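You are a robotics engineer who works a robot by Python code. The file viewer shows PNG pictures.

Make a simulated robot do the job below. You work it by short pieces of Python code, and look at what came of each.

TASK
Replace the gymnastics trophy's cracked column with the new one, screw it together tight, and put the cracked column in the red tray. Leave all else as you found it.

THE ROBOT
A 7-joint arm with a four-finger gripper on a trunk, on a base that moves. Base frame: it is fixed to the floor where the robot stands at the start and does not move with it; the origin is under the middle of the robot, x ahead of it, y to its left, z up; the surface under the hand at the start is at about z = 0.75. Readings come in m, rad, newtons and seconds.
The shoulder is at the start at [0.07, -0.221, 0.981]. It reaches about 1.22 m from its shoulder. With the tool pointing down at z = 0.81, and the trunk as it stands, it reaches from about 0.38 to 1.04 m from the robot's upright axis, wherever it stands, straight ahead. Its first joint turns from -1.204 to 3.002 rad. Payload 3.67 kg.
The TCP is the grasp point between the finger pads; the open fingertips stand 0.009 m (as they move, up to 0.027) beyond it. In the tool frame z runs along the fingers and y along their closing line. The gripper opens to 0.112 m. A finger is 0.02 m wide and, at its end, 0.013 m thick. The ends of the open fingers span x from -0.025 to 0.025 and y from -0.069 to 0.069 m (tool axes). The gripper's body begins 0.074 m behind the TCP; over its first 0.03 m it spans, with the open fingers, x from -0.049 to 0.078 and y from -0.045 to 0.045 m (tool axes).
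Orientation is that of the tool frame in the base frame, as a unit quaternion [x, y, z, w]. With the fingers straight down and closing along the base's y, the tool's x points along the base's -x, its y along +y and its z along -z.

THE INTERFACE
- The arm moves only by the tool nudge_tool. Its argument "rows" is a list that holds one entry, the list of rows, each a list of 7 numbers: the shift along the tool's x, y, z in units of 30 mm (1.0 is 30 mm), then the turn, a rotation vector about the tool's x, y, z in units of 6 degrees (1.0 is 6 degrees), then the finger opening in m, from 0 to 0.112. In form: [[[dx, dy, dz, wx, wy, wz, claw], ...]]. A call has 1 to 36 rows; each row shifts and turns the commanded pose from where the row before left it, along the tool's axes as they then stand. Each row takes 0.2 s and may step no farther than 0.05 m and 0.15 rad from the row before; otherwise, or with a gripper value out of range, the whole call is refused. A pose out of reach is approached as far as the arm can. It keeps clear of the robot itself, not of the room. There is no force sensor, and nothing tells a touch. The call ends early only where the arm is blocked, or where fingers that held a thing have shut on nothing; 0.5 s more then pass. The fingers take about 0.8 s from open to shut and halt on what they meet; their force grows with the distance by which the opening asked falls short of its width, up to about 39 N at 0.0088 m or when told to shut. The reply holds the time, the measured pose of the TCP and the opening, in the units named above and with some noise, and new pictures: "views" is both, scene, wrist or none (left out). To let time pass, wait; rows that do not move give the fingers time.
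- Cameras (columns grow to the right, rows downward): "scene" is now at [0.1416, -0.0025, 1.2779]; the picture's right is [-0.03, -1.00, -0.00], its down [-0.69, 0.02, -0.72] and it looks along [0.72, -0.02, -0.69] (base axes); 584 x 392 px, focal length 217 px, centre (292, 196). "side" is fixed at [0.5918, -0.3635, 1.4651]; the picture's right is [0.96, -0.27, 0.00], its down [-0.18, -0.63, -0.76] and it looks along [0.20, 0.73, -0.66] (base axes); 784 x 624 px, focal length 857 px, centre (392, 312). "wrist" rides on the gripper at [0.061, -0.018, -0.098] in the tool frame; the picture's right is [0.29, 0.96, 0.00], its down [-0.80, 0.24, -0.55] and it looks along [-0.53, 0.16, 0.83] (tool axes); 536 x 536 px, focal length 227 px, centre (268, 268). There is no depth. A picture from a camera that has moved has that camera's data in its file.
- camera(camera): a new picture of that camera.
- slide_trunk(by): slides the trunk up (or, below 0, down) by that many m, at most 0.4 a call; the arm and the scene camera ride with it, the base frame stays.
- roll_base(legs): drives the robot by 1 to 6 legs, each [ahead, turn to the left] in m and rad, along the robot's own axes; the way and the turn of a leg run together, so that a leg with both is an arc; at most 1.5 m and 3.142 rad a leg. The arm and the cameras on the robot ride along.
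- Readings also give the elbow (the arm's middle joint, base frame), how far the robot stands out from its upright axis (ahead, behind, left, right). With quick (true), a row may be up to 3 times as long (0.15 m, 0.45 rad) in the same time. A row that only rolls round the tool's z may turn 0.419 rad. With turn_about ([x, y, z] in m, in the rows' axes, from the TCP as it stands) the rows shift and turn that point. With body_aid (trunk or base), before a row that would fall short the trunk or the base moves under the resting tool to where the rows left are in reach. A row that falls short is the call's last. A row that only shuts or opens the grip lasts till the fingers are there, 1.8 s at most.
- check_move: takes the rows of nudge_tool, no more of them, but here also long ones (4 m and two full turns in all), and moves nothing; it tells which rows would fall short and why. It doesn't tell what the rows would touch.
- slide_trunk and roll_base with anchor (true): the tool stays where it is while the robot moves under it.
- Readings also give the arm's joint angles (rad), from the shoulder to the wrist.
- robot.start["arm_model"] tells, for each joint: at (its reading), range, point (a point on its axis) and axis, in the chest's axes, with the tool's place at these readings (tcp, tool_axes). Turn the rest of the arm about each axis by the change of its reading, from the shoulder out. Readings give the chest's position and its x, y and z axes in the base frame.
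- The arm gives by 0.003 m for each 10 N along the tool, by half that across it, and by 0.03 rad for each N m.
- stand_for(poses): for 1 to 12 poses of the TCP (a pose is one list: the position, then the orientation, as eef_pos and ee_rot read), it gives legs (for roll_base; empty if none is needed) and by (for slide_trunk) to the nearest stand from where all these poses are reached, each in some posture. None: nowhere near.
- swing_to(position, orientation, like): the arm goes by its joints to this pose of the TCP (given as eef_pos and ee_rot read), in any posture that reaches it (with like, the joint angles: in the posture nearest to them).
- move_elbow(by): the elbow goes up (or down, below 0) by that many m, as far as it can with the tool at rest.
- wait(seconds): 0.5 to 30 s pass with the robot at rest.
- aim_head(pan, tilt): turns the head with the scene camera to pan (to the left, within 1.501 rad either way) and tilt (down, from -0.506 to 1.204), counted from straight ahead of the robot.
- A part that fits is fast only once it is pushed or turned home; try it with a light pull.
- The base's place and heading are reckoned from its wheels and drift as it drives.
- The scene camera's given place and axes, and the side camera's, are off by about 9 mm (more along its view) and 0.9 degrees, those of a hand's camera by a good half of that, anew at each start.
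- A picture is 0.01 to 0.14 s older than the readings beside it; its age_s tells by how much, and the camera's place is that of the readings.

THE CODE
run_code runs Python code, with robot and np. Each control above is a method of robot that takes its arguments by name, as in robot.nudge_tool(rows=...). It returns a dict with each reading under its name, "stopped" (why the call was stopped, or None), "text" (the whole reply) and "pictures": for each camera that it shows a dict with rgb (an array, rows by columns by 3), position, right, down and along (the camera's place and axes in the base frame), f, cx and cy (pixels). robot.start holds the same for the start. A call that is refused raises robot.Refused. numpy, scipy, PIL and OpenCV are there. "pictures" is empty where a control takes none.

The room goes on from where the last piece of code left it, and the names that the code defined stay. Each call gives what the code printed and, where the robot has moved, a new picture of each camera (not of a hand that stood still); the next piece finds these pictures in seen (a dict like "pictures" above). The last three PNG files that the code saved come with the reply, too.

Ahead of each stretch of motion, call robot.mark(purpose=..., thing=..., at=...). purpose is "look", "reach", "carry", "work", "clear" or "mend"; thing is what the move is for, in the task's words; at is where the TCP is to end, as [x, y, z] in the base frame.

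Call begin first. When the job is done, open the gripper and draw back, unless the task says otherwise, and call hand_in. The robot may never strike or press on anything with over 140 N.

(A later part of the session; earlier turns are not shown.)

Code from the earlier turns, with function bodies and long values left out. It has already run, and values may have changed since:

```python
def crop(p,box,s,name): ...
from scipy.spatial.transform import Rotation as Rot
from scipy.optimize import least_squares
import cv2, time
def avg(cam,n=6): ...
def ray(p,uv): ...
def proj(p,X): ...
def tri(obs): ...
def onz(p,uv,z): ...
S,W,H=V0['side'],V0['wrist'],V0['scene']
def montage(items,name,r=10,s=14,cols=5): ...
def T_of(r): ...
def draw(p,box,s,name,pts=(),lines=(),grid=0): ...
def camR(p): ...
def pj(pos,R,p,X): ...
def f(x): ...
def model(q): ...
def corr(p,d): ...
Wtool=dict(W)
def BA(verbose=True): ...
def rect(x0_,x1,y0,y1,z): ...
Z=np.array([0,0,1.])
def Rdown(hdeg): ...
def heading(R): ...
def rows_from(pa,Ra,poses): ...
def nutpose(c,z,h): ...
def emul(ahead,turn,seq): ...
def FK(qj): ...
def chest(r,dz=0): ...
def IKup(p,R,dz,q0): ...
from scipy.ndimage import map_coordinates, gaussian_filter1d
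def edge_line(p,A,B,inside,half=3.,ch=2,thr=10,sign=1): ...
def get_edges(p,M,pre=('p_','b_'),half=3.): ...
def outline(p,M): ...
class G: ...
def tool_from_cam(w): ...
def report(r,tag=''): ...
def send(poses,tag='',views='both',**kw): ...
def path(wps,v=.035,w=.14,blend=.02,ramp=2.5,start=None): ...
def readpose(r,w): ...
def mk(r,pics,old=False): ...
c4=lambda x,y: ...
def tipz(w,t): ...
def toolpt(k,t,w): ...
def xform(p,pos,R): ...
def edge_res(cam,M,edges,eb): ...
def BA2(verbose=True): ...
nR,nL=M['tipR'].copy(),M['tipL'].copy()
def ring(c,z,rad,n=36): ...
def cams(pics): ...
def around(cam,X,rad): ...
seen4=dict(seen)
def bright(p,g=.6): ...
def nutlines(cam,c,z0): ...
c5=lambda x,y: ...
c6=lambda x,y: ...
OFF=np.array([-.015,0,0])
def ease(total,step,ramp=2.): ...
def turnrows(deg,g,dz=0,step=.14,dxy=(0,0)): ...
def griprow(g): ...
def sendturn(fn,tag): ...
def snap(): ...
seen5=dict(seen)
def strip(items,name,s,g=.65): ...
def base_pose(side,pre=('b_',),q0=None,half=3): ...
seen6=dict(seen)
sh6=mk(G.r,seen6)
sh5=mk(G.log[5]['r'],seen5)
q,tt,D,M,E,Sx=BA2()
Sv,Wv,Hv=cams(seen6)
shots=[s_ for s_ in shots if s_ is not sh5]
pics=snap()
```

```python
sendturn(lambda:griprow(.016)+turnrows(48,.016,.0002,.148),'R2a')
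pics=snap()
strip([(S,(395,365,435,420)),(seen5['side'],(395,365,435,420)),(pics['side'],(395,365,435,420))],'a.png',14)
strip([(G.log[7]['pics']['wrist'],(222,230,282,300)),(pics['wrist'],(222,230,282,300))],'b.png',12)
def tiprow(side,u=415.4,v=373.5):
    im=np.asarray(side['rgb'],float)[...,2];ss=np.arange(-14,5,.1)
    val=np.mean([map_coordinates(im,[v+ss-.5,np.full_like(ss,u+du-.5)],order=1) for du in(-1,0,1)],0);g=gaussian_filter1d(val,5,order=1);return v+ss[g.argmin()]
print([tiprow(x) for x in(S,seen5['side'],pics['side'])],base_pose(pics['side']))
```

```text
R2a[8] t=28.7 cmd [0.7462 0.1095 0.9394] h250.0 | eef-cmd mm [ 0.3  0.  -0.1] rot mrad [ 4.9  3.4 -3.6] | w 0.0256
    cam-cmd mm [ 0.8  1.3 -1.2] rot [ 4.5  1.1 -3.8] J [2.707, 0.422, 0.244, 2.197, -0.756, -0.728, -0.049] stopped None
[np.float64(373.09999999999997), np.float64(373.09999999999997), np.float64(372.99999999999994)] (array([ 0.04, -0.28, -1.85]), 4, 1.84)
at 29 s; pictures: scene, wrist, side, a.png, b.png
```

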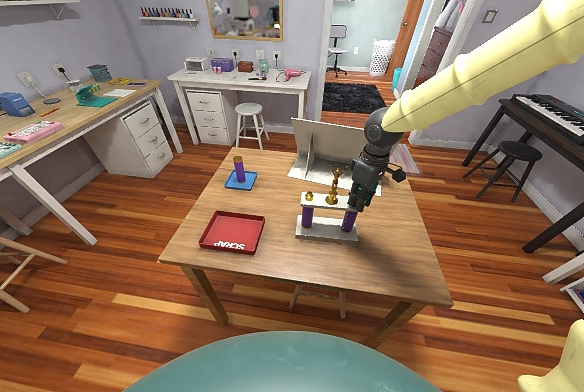

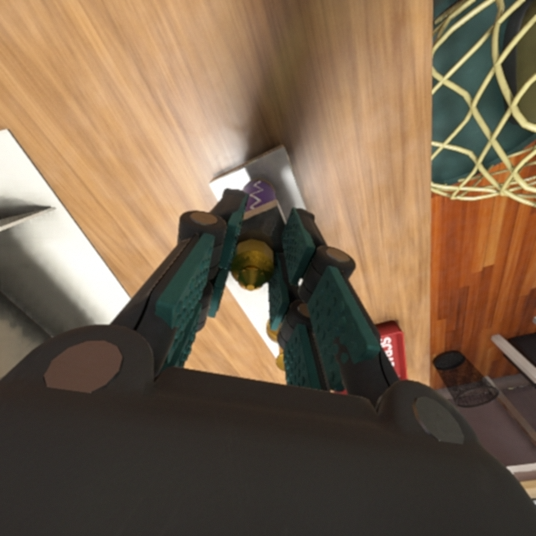

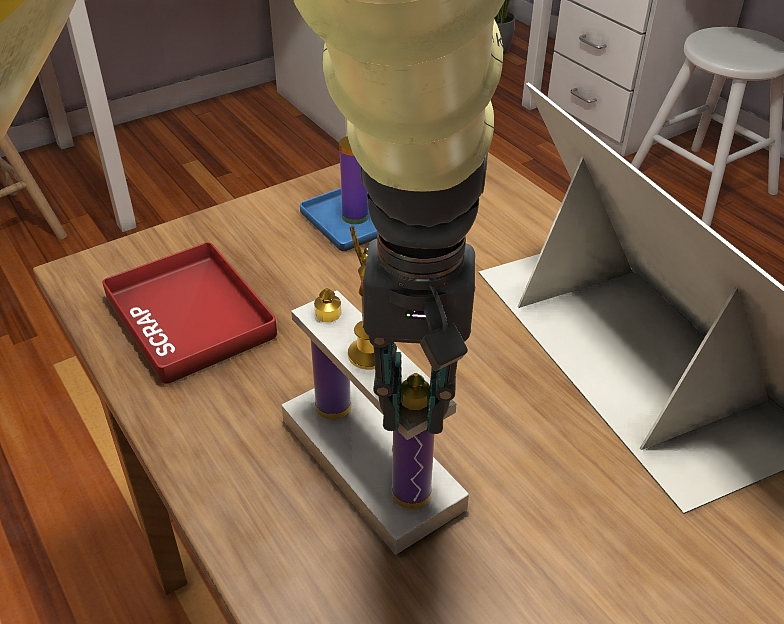

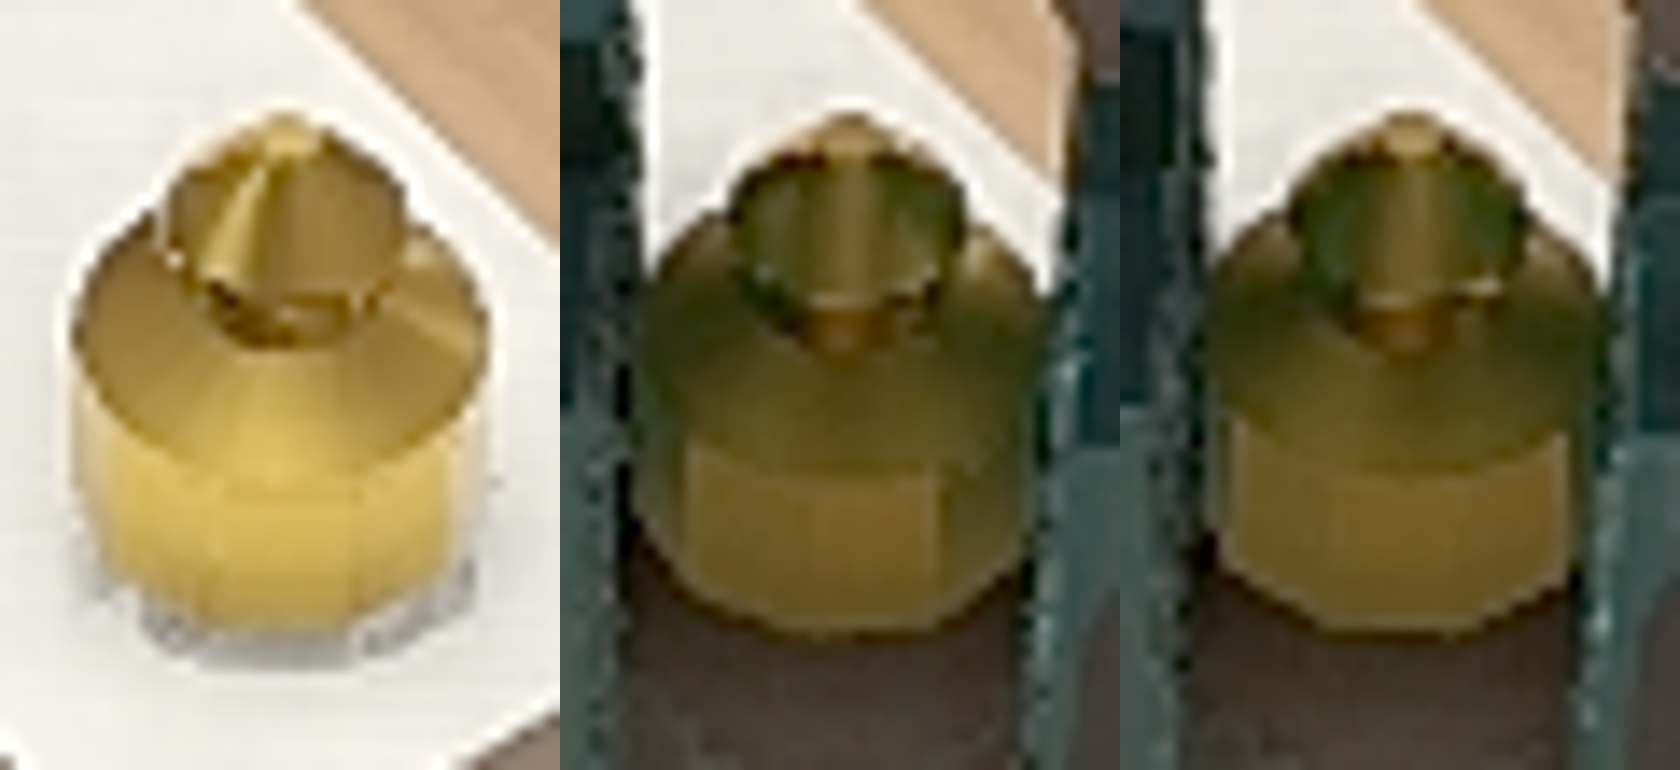

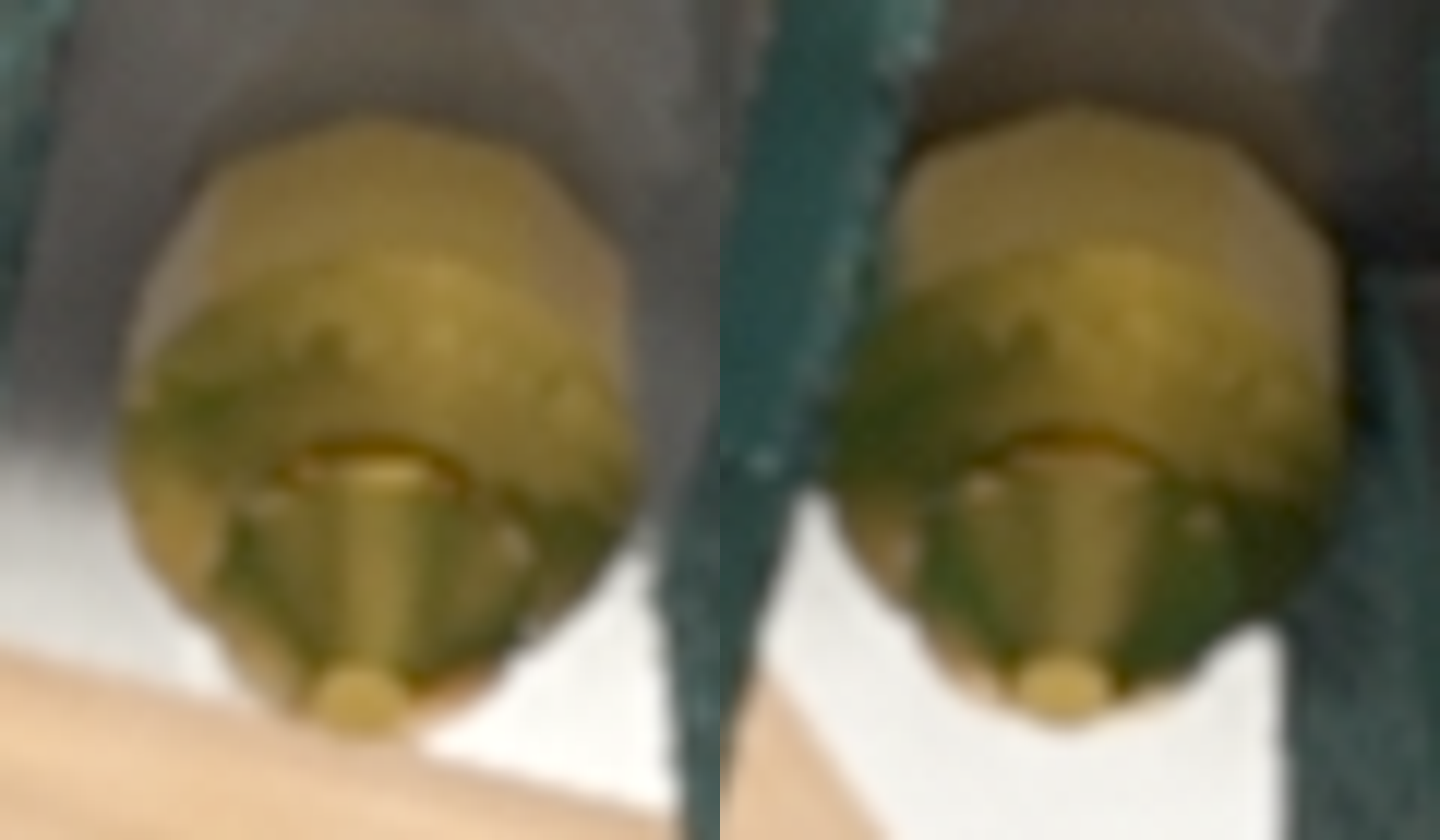

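```python
send([(G.p+Z*.00125,G.R,G.g),(G.p+Z*.0025,G.R,G.g)],'pull')
prev=G.log[-2]['pics'];pics=snap()
strip([(prev['side'],(370,355,480,560)),(pics['side'],(370,355,480,560))],'a.png',6)
strip([(prev['wrist'],(222,230,282,300)),(pics['wrist'],(222,230,282,300))],'b.png',12)
print(tiprow(pics['side']),base_pose(pics['side']),base_pose(pics['side'],('p_',)))
```

```text
pull[9] t=29.3 cmd [0.7462 0.1095 0.9419] h250.0 | eef-cmd mm [ 0.3  0.  -2.6] rot mrad [ 4.9  3.4 -1.9] | w 0.0256
    cam-cmd mm [ 0.8  1.3 -3.8] rot [ 3.9  0.8 -2.9] J [2.709, 0.421, 0.244, 2.197, -0.756, -0.728, -0.049] stopped None
372.99999999999994 (array([ 0.05, -0.29, -1.99]), 4, 1.78) (array([ 0.07, -0.42,  1.37]), 3, 0.15)
at 29 s; pictures: scene, wrist, side, a.png, b.png
```

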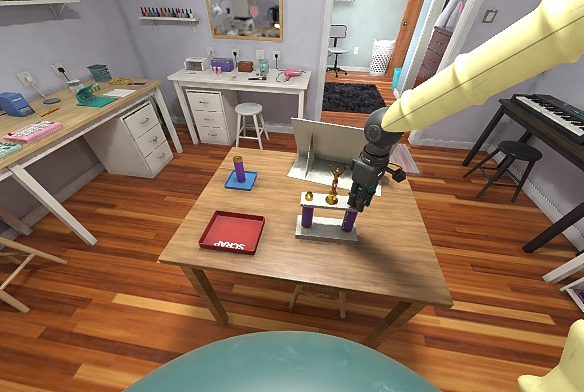

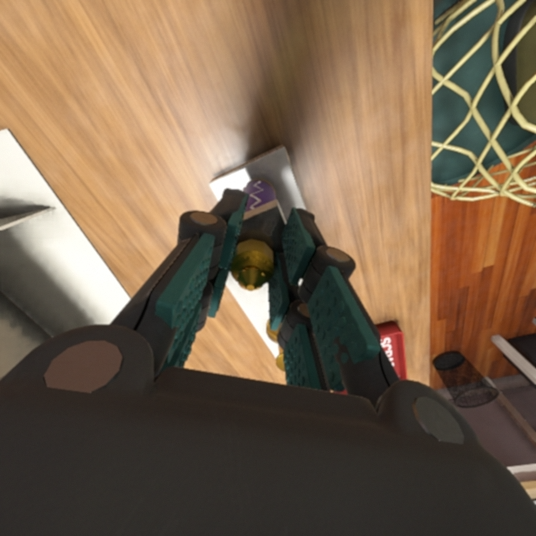

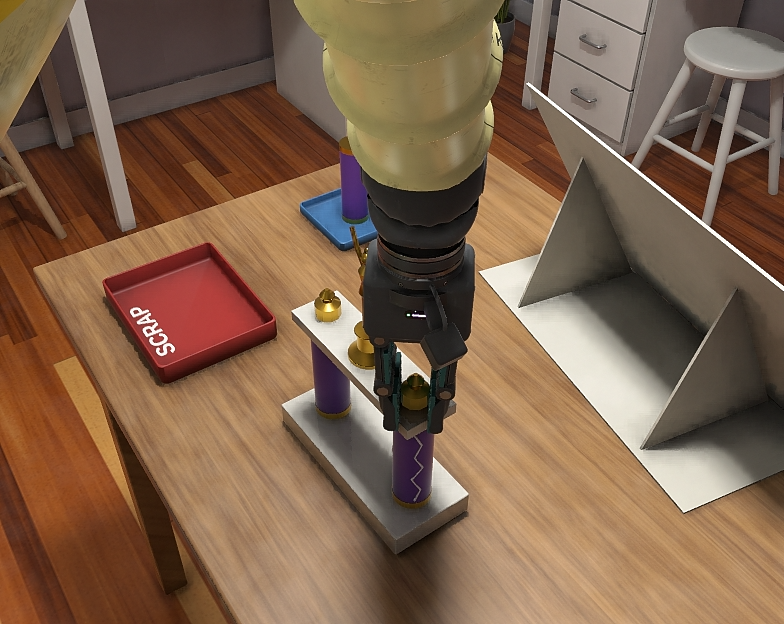

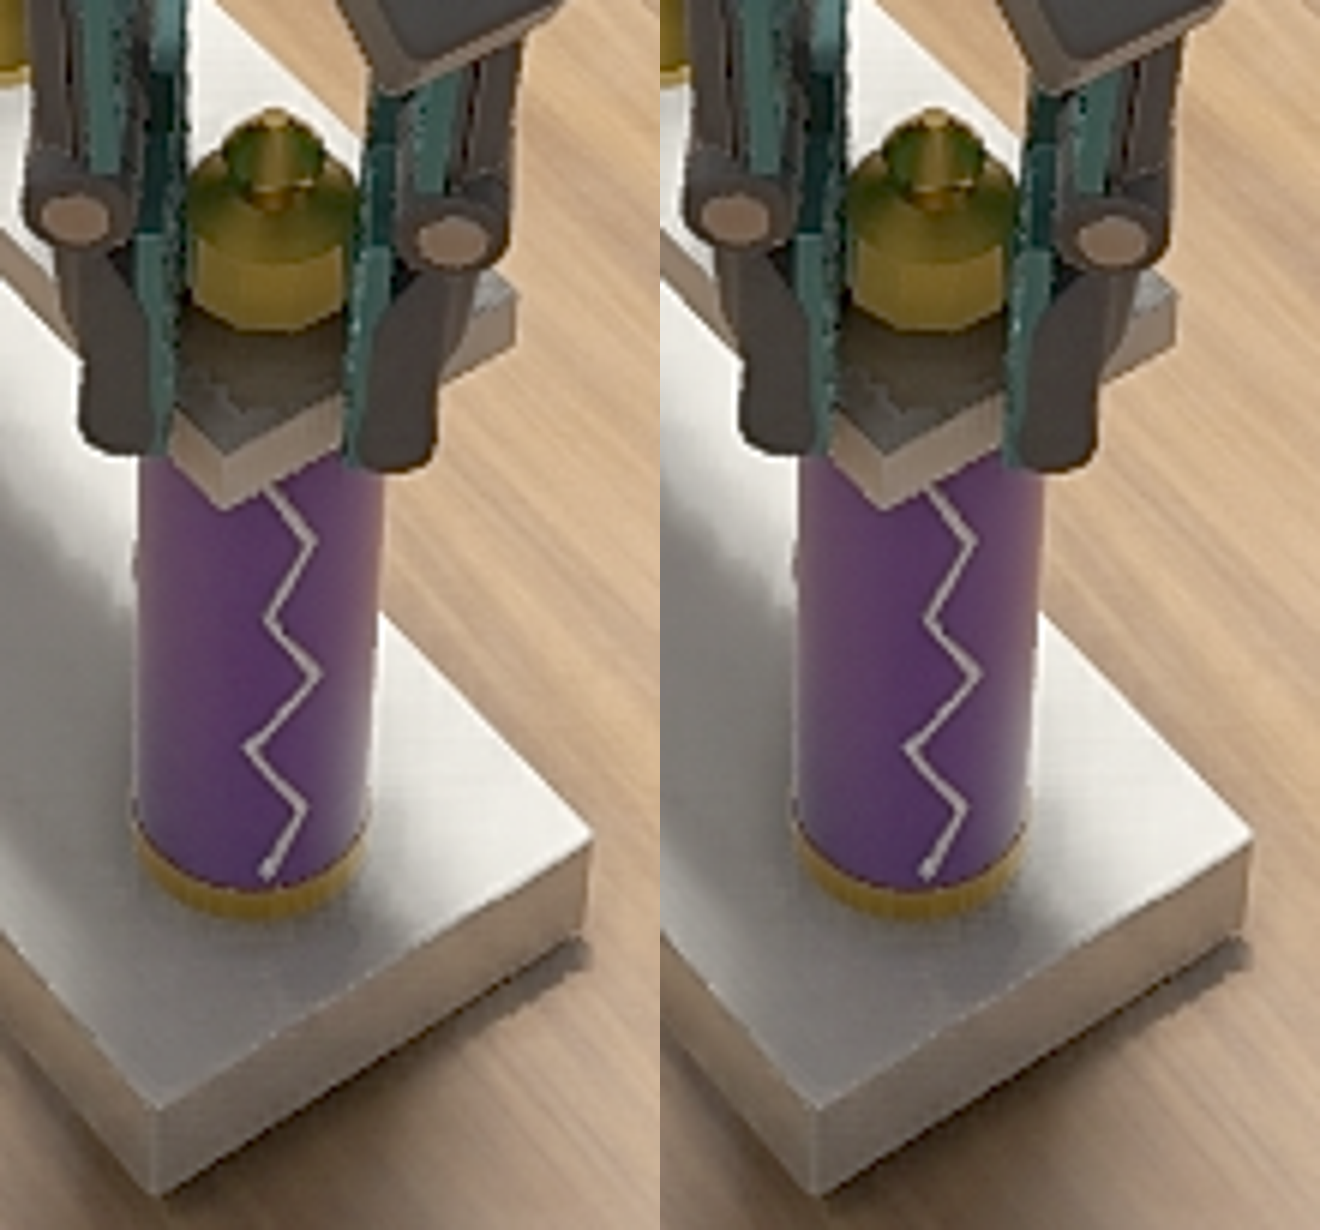

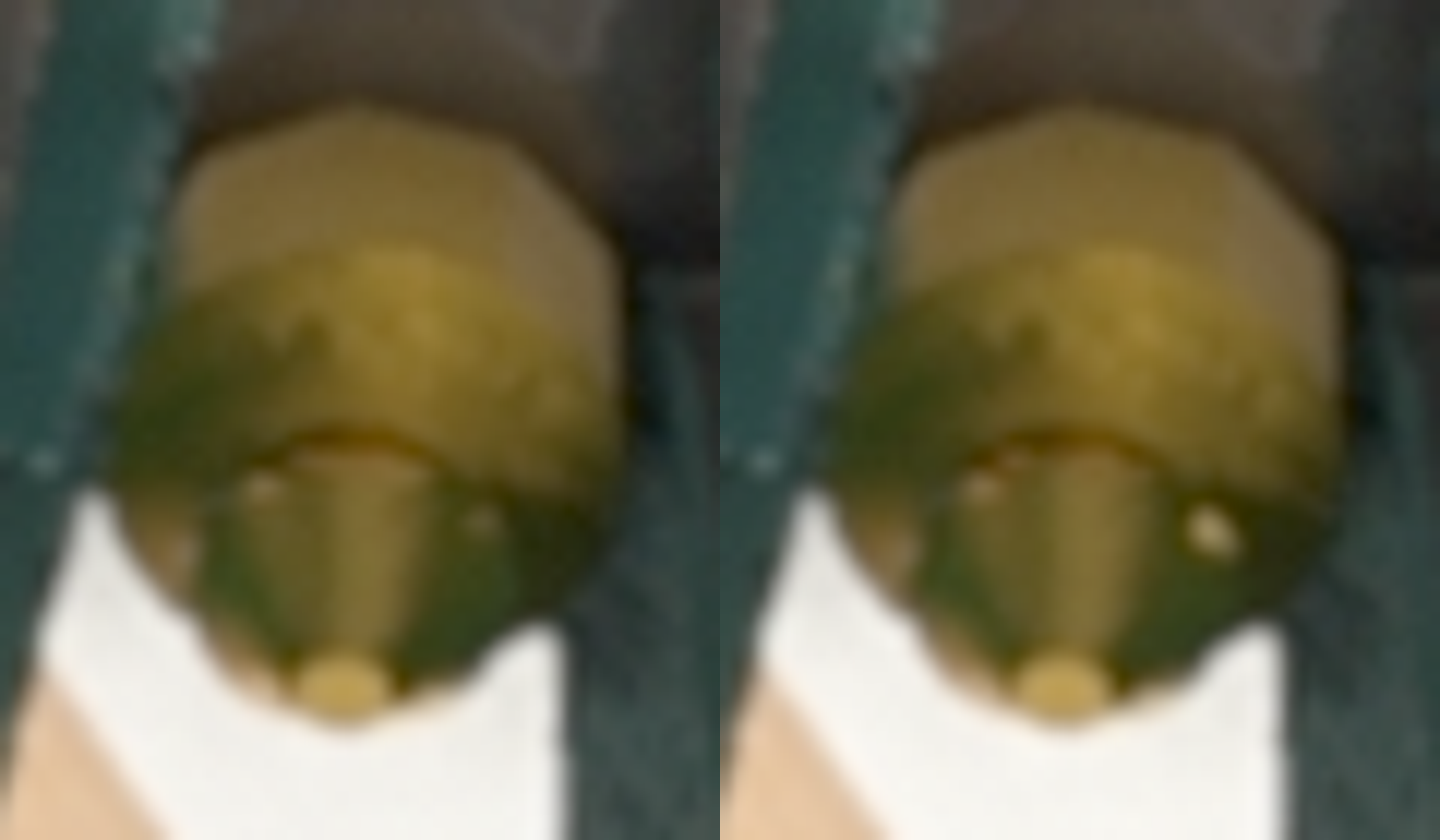

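```python
sendturn(lambda:turnrows(132,.016,-.0003,.148),'R2')
pics=snap()
strip([(seen6['wrist'],(212,190,302,320)),(pics['wrist'],(212,190,302,320))],'b.png',8)
strip([(S,(280,220,380,320)),(pics['side'],(280,220,380,320))],'a.png',6)
```

```text
R2[10] t=33.2 cmd [0.7652 0.1292 0.9416] h22.0 | eef-cmd mm [ 1.5 -2.7 -2.7] rot mrad [ 2.7 -3.5  2.6] | w 0.0256
    cam-cmd mm [ 1.  -0.2 -1.5] rot [ 4.6 -1.1  0.5] J [2.466, 0.763, 0.635, 2.138, -1.136, -1.091, -2.056] stopped None
at 33 s; pictures: scene, wrist, side, b.png, a.png
```

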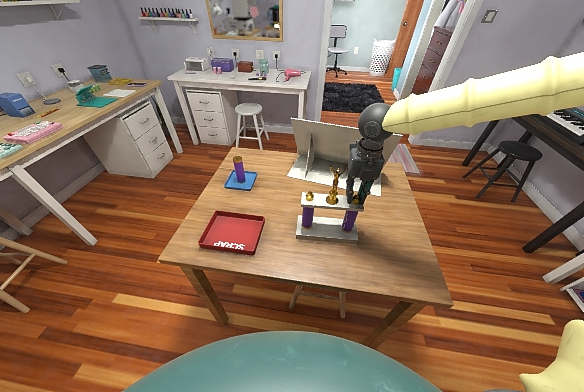

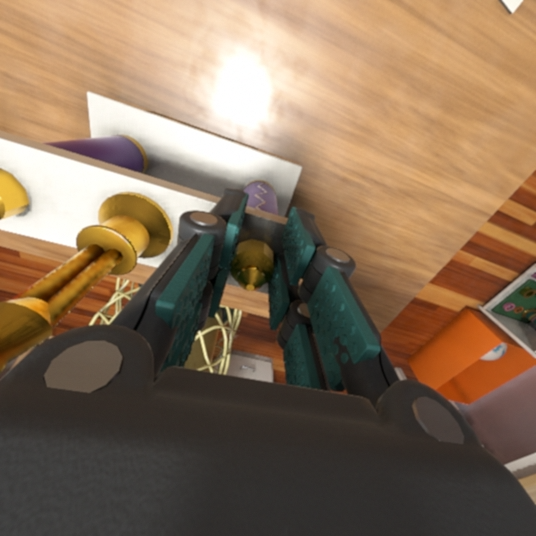

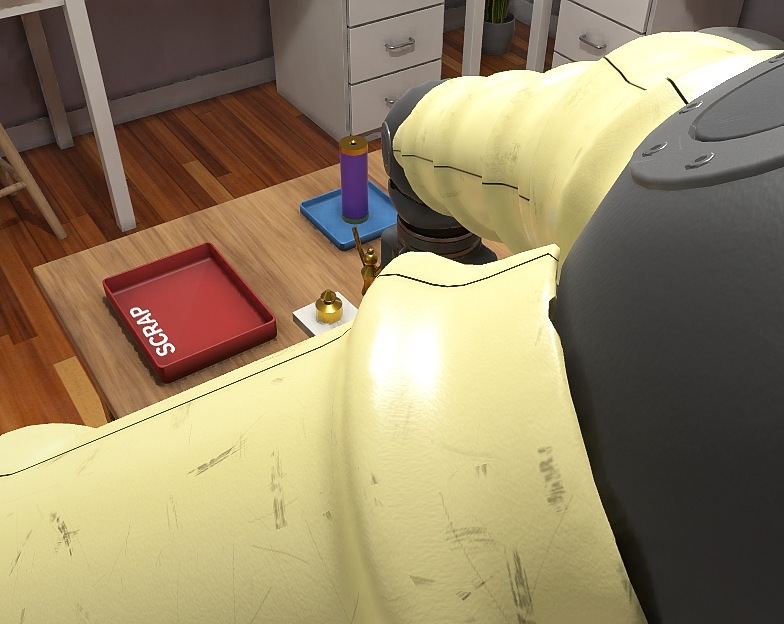

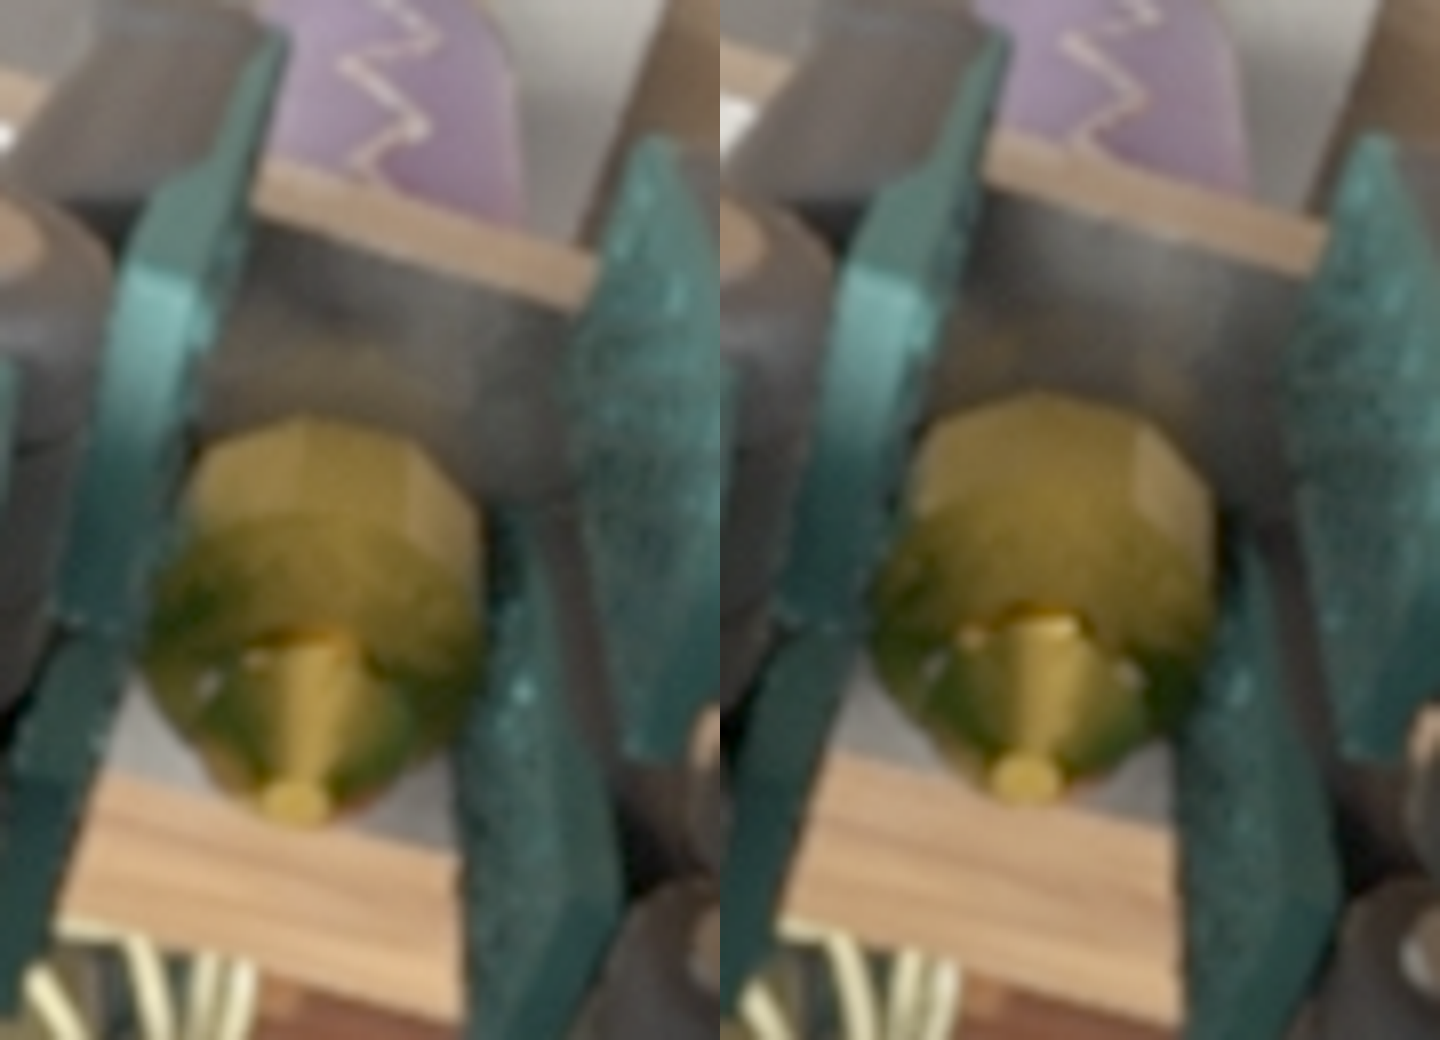

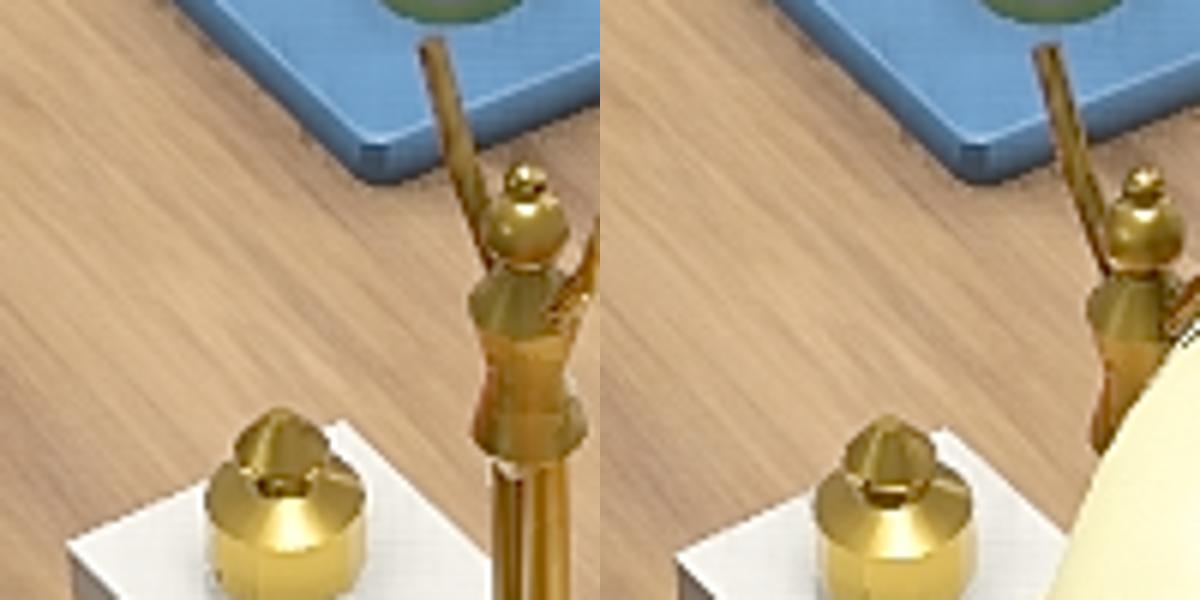

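```python
def shiftrow(d):
    row=[[*map(float,G.R.inv().apply(d)/.03),0.,0.,0.,float(G.g)]];G.p=G.p+np.array(d);return row
sendturn(lambda:shiftrow([0,0,-.002])+griprow(.037)+turnrows(-132,.037,0,.148),'back')
pics=snap()
strip([(S,(395,365,435,420)),(G.log[8]['pics']['side'],(395,365,435,420)),(pics['side'],(395,365,435,420))],'a.png',14)
print(tiprow(pics['side']),base_pose(pics['side']),base_pose(pics['side'],('p_',)))
```

```text
back[11] t=37.9 cmd [0.7462 0.1095 0.9396] h250.0 | eef-cmd mm [ 0.2 -1.1 -1.2] rot mrad [ 6.7 -2.6 -0.8] | w 0.0373
    cam-cmd mm [ 1.2  0.1 -1. ] rot [ 8.1 -4.1 -4.9] J [2.705, 0.436, 0.251, 2.201, -0.782, -0.731, -0.026] stopped None
374.99999999999994 (array([ 2.05, -1.99, 20.78]), 4, 0.26) (array([ 2.18, -2.13, 20.38]), 3, 0.27)
at 38 s; pictures: scene, wrist, side, a.png
```

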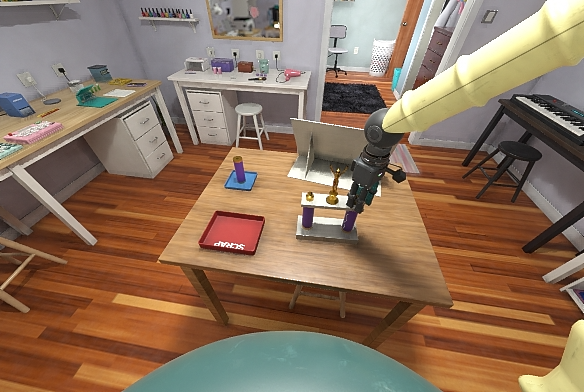

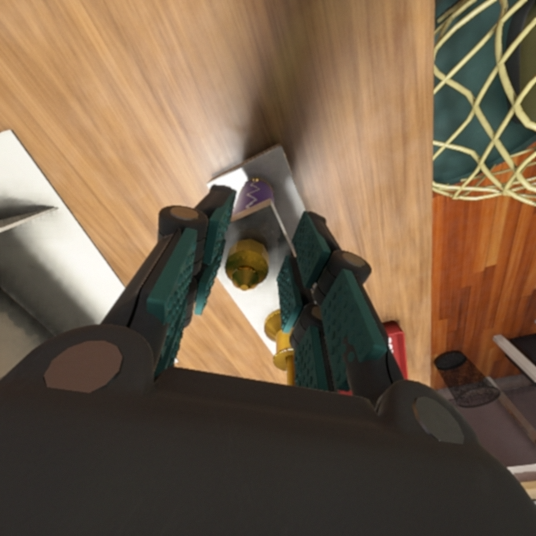

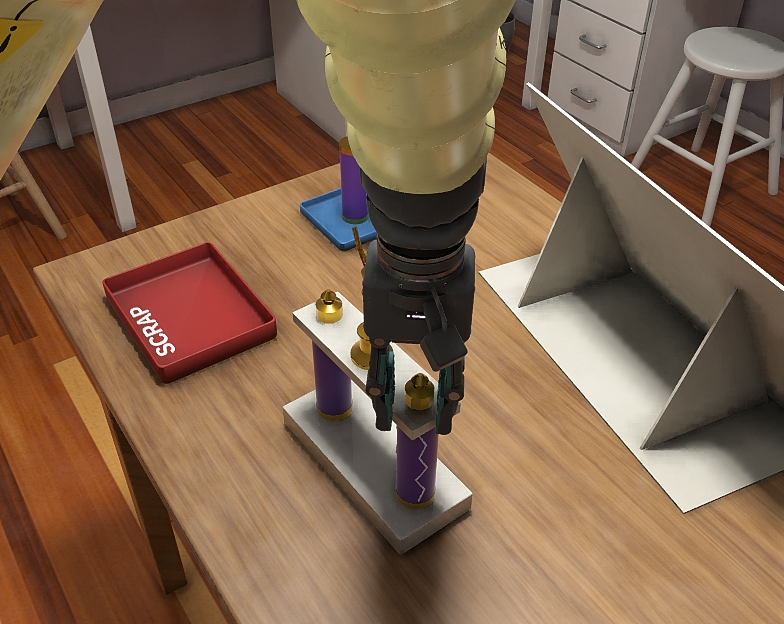

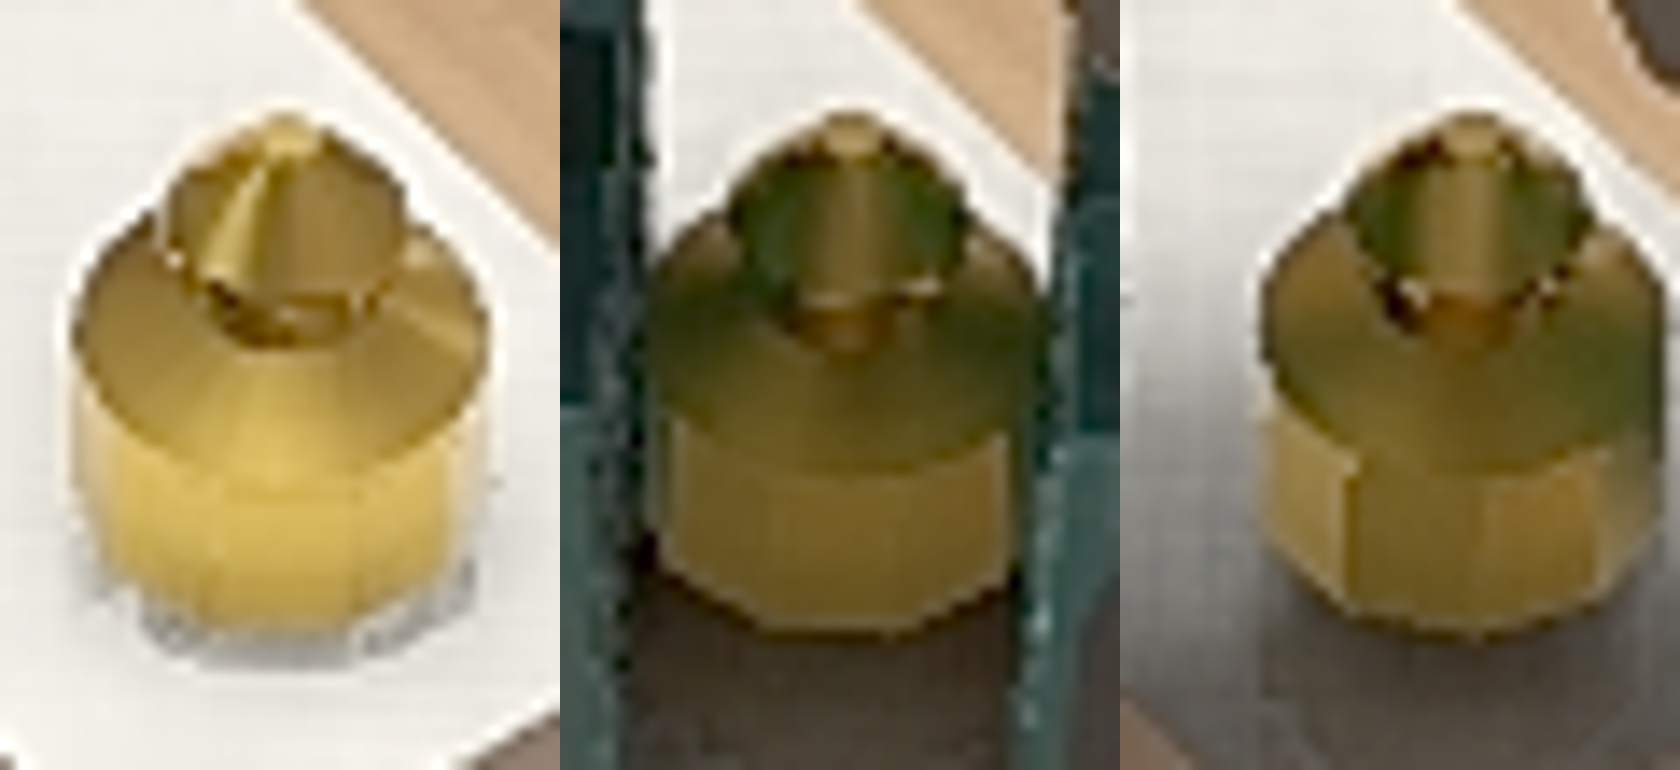

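```python
q_start=dict(q)
def cur_q(side,q0=None):
    q0=dict(q0 or q)
    for it in range(2):
        d,n,res_=base_pose(side,('b_','p_'),q0);q0['cx']+=d[0]/1e3;q0['cy']+=d[1]/1e3;q0['yaw']+=d[2]/1e3
    print('trophy shift',np.round([(q0[k]-q_start[k])*1e3 for k in('cx','cy','yaw')],2),n,res_);return q0
for sd_ in(S,seen5['side'],G.log[8]['pics']['side'],pics['side']):
    qq=cur_q(sd_);u=proj(Sx,model(qq)['tipR']);print(u,tiprow(sd_,u[0],u[1])-u[1])
print(proj(Sx,nR+Z*.001)-proj(Sx,nR))
qn=qq;print(model(qn)['tipR'],G.p+G.R.apply(OFF))
```

```text
trophy shift [-0.06 -0.05  0.76] 8 0.26
[415.391  374.4212] -1.3000000000000682
trophy shift [-0.03 -0.13  0.24] 7 1.1
[415.4179 374.4968] -1.400000000000034
trophy shift [ 0.01 -0.36 -0.24] 7 1.85
[415.51   374.6897] -1.7000000000000455
trophy shift [ 2.17 -2.07 21.23] 7 0.3
[419.9062 374.8423] -1.8000000000000682
[ 0.028  -0.8227]
[0.7547 0.1218 0.9403] [0.7513 0.1236 0.9396]
at 38 s; pictures: none, as the robot has not moved
```

```python
BIAS=np.array([.0006,-.0003,-.0007])
def recenter(c): return (np.array(c[:2])-BIAS[:2])-(G.p+G.R.apply(OFF))[:2]
def shift_between(a,b,box):
    A=np.asarray(a['rgb'],np.float32).mean(2);B=np.asarray(b['rgb'],np.float32).mean(2);x0_,y0,x1,y1=box
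    ys,xs=np.mgrid[y0:y1,x0_:x1]
    T=A[y0:y1,x0_:x1];m=cv2.matchTemplate(B[y0-8:y1+8,x0_-8:x1+8],T,cv2.TM_CCOEFF_NORMED);j,i=np.unravel_index(m.argmax(),m.shape)
    def f(d):
        v=map_coordinates(B,[ys+d[1],xs+d[0]],order=1,output=float);return (v*d[2]+d[3]-T).ravel()
    return np.round(least_squares(f,[i-8+.01,j-8+.01,1,0]).x[:2],2)
def pulltest(d=.0025):
    prev=G.r['pictures'];send([(G.p+Z*d/2,G.R,G.g),(G.p+Z*d,G.R,G.g)],'pull');pics=snap()
    strip([(prev['wrist'],(212,190,302,320)),(pics['wrist'],(212,190,302,320))],'b.png',8)
    return prev,pics
sendturn(lambda:turnrows(-48,.037,0,.148,recenter(model(qn)['tipR']))+griprow(.016)+turnrows(180,.016,.0003,.148),'R3')
prev,pics=pulltest()
print('nut',shift_between(prev['wrist'],pics['wrist'],(238,245,266,285)),'figure',shift_between(prev['wrist'],pics['wrist'],(70,190,170,260)))
```

```text
R3[12] t=45.4 cmd [0.7681 0.1277 0.9399] h22.0 | eef-cmd mm [-0.7 -1.8 -0.1] rot mrad [ 3.5  2.7 -1.7] | w 0.0257
    cam-cmd mm [-0.2  0.4 -0.2] rot [ 4.9  1.7 -2.8] J [2.457, 0.766, 0.639, 2.133, -1.134, -1.096, -2.058] stopped None
pull[13] t=46.1 cmd [0.7681 0.1277 0.9424] h22.0 | eef-cmd mm [-0.9 -1.9 -2.6] rot mrad [ 3.9  0.8 -1.7] | w 0.0257
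    cam-cmd mm [-0.5  0.3 -2.7] rot [ 5.7  0.3 -2.2] J [2.459, 0.766, 0.639, 2.135, -1.136, -1.094, -2.056] stopped None
nut [0.01 0.01] figure [ 0.01 -0.1 ]
at 46 s; pictures: scene, wrist, side, b.png
```

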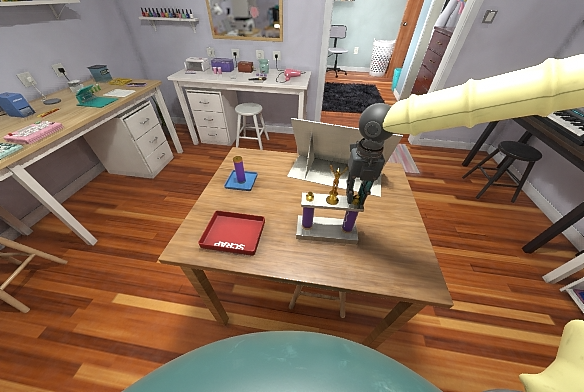

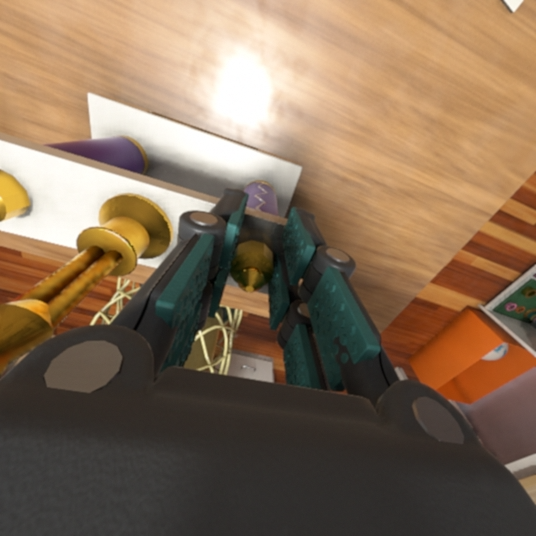

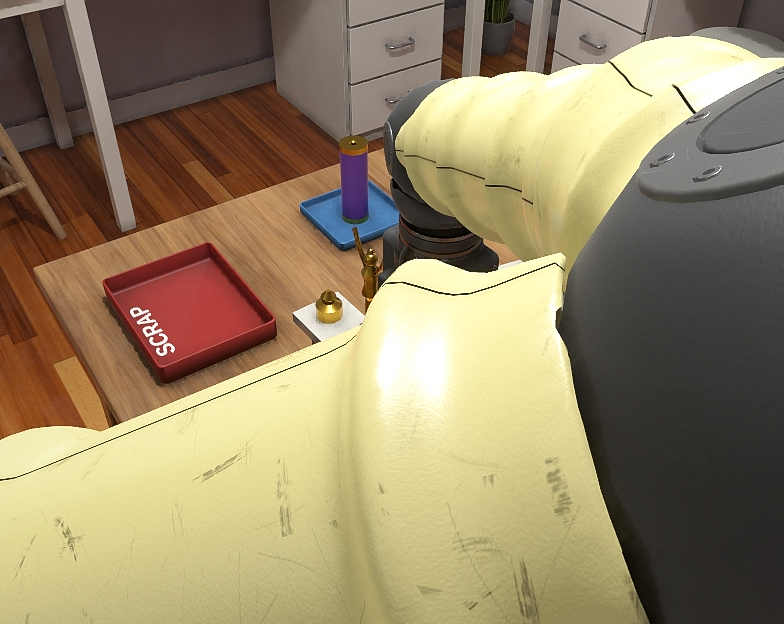

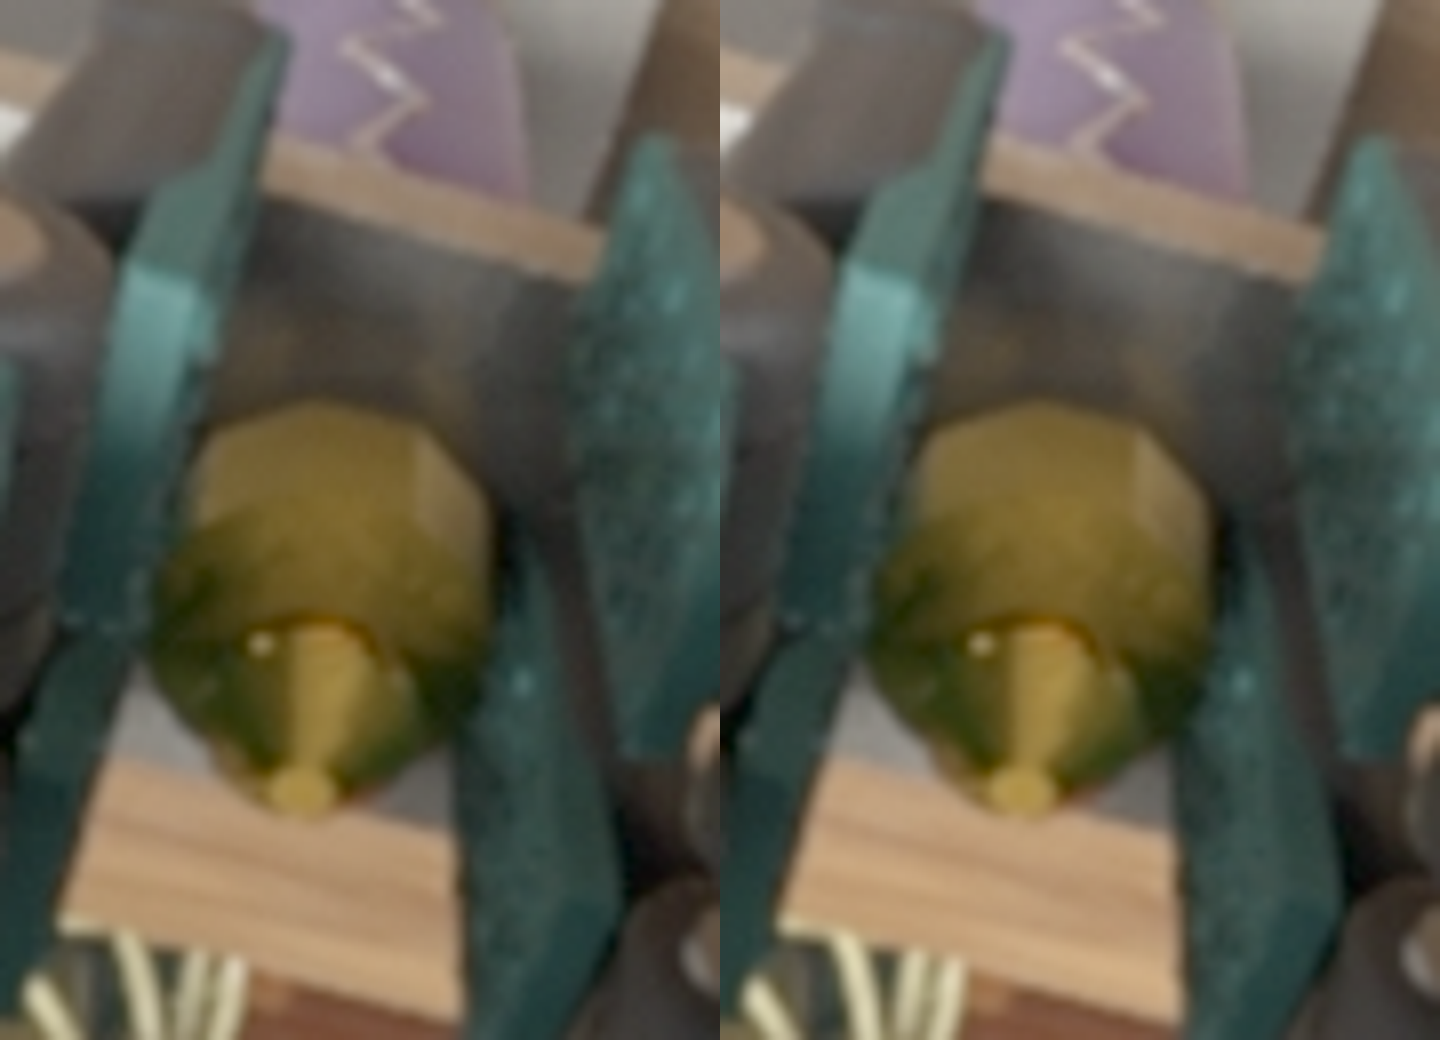

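```python
sendturn(lambda:shiftrow([0,0,-.0025])+griprow(.037)+turnrows(-180,.037,0,.148),'back')
pics=snap();qn=cur_q(pics['side'],qn);print(recenter(model(qn)['tipR']))
strip([(G.log[7]['pics']['wrist'],(222,200,282,300)),(pics['wrist'],(222,200,282,300))],'a.png',12)
```

```text
back[14] t=51.9 cmd [0.7402 0.1165 0.9399] h202.0 | eef-cmd mm [-0.  -0.7 -1. ] rot mrad [ 6.7 -2.8  0.2] | w 0.0369
    cam-cmd mm [ 1.1  0.8 -2. ] rot [ 4.6 -4.3 -0.8] J [2.74, 0.253, 0.148, 2.204, -0.513, -0.614, 0.585] stopped None
trophy shift [ 2.16 -2.21 22.27] 8 0.37
[ 0.0001 -0.0001]
at 52 s; pictures: scene, wrist, side, a.png
```

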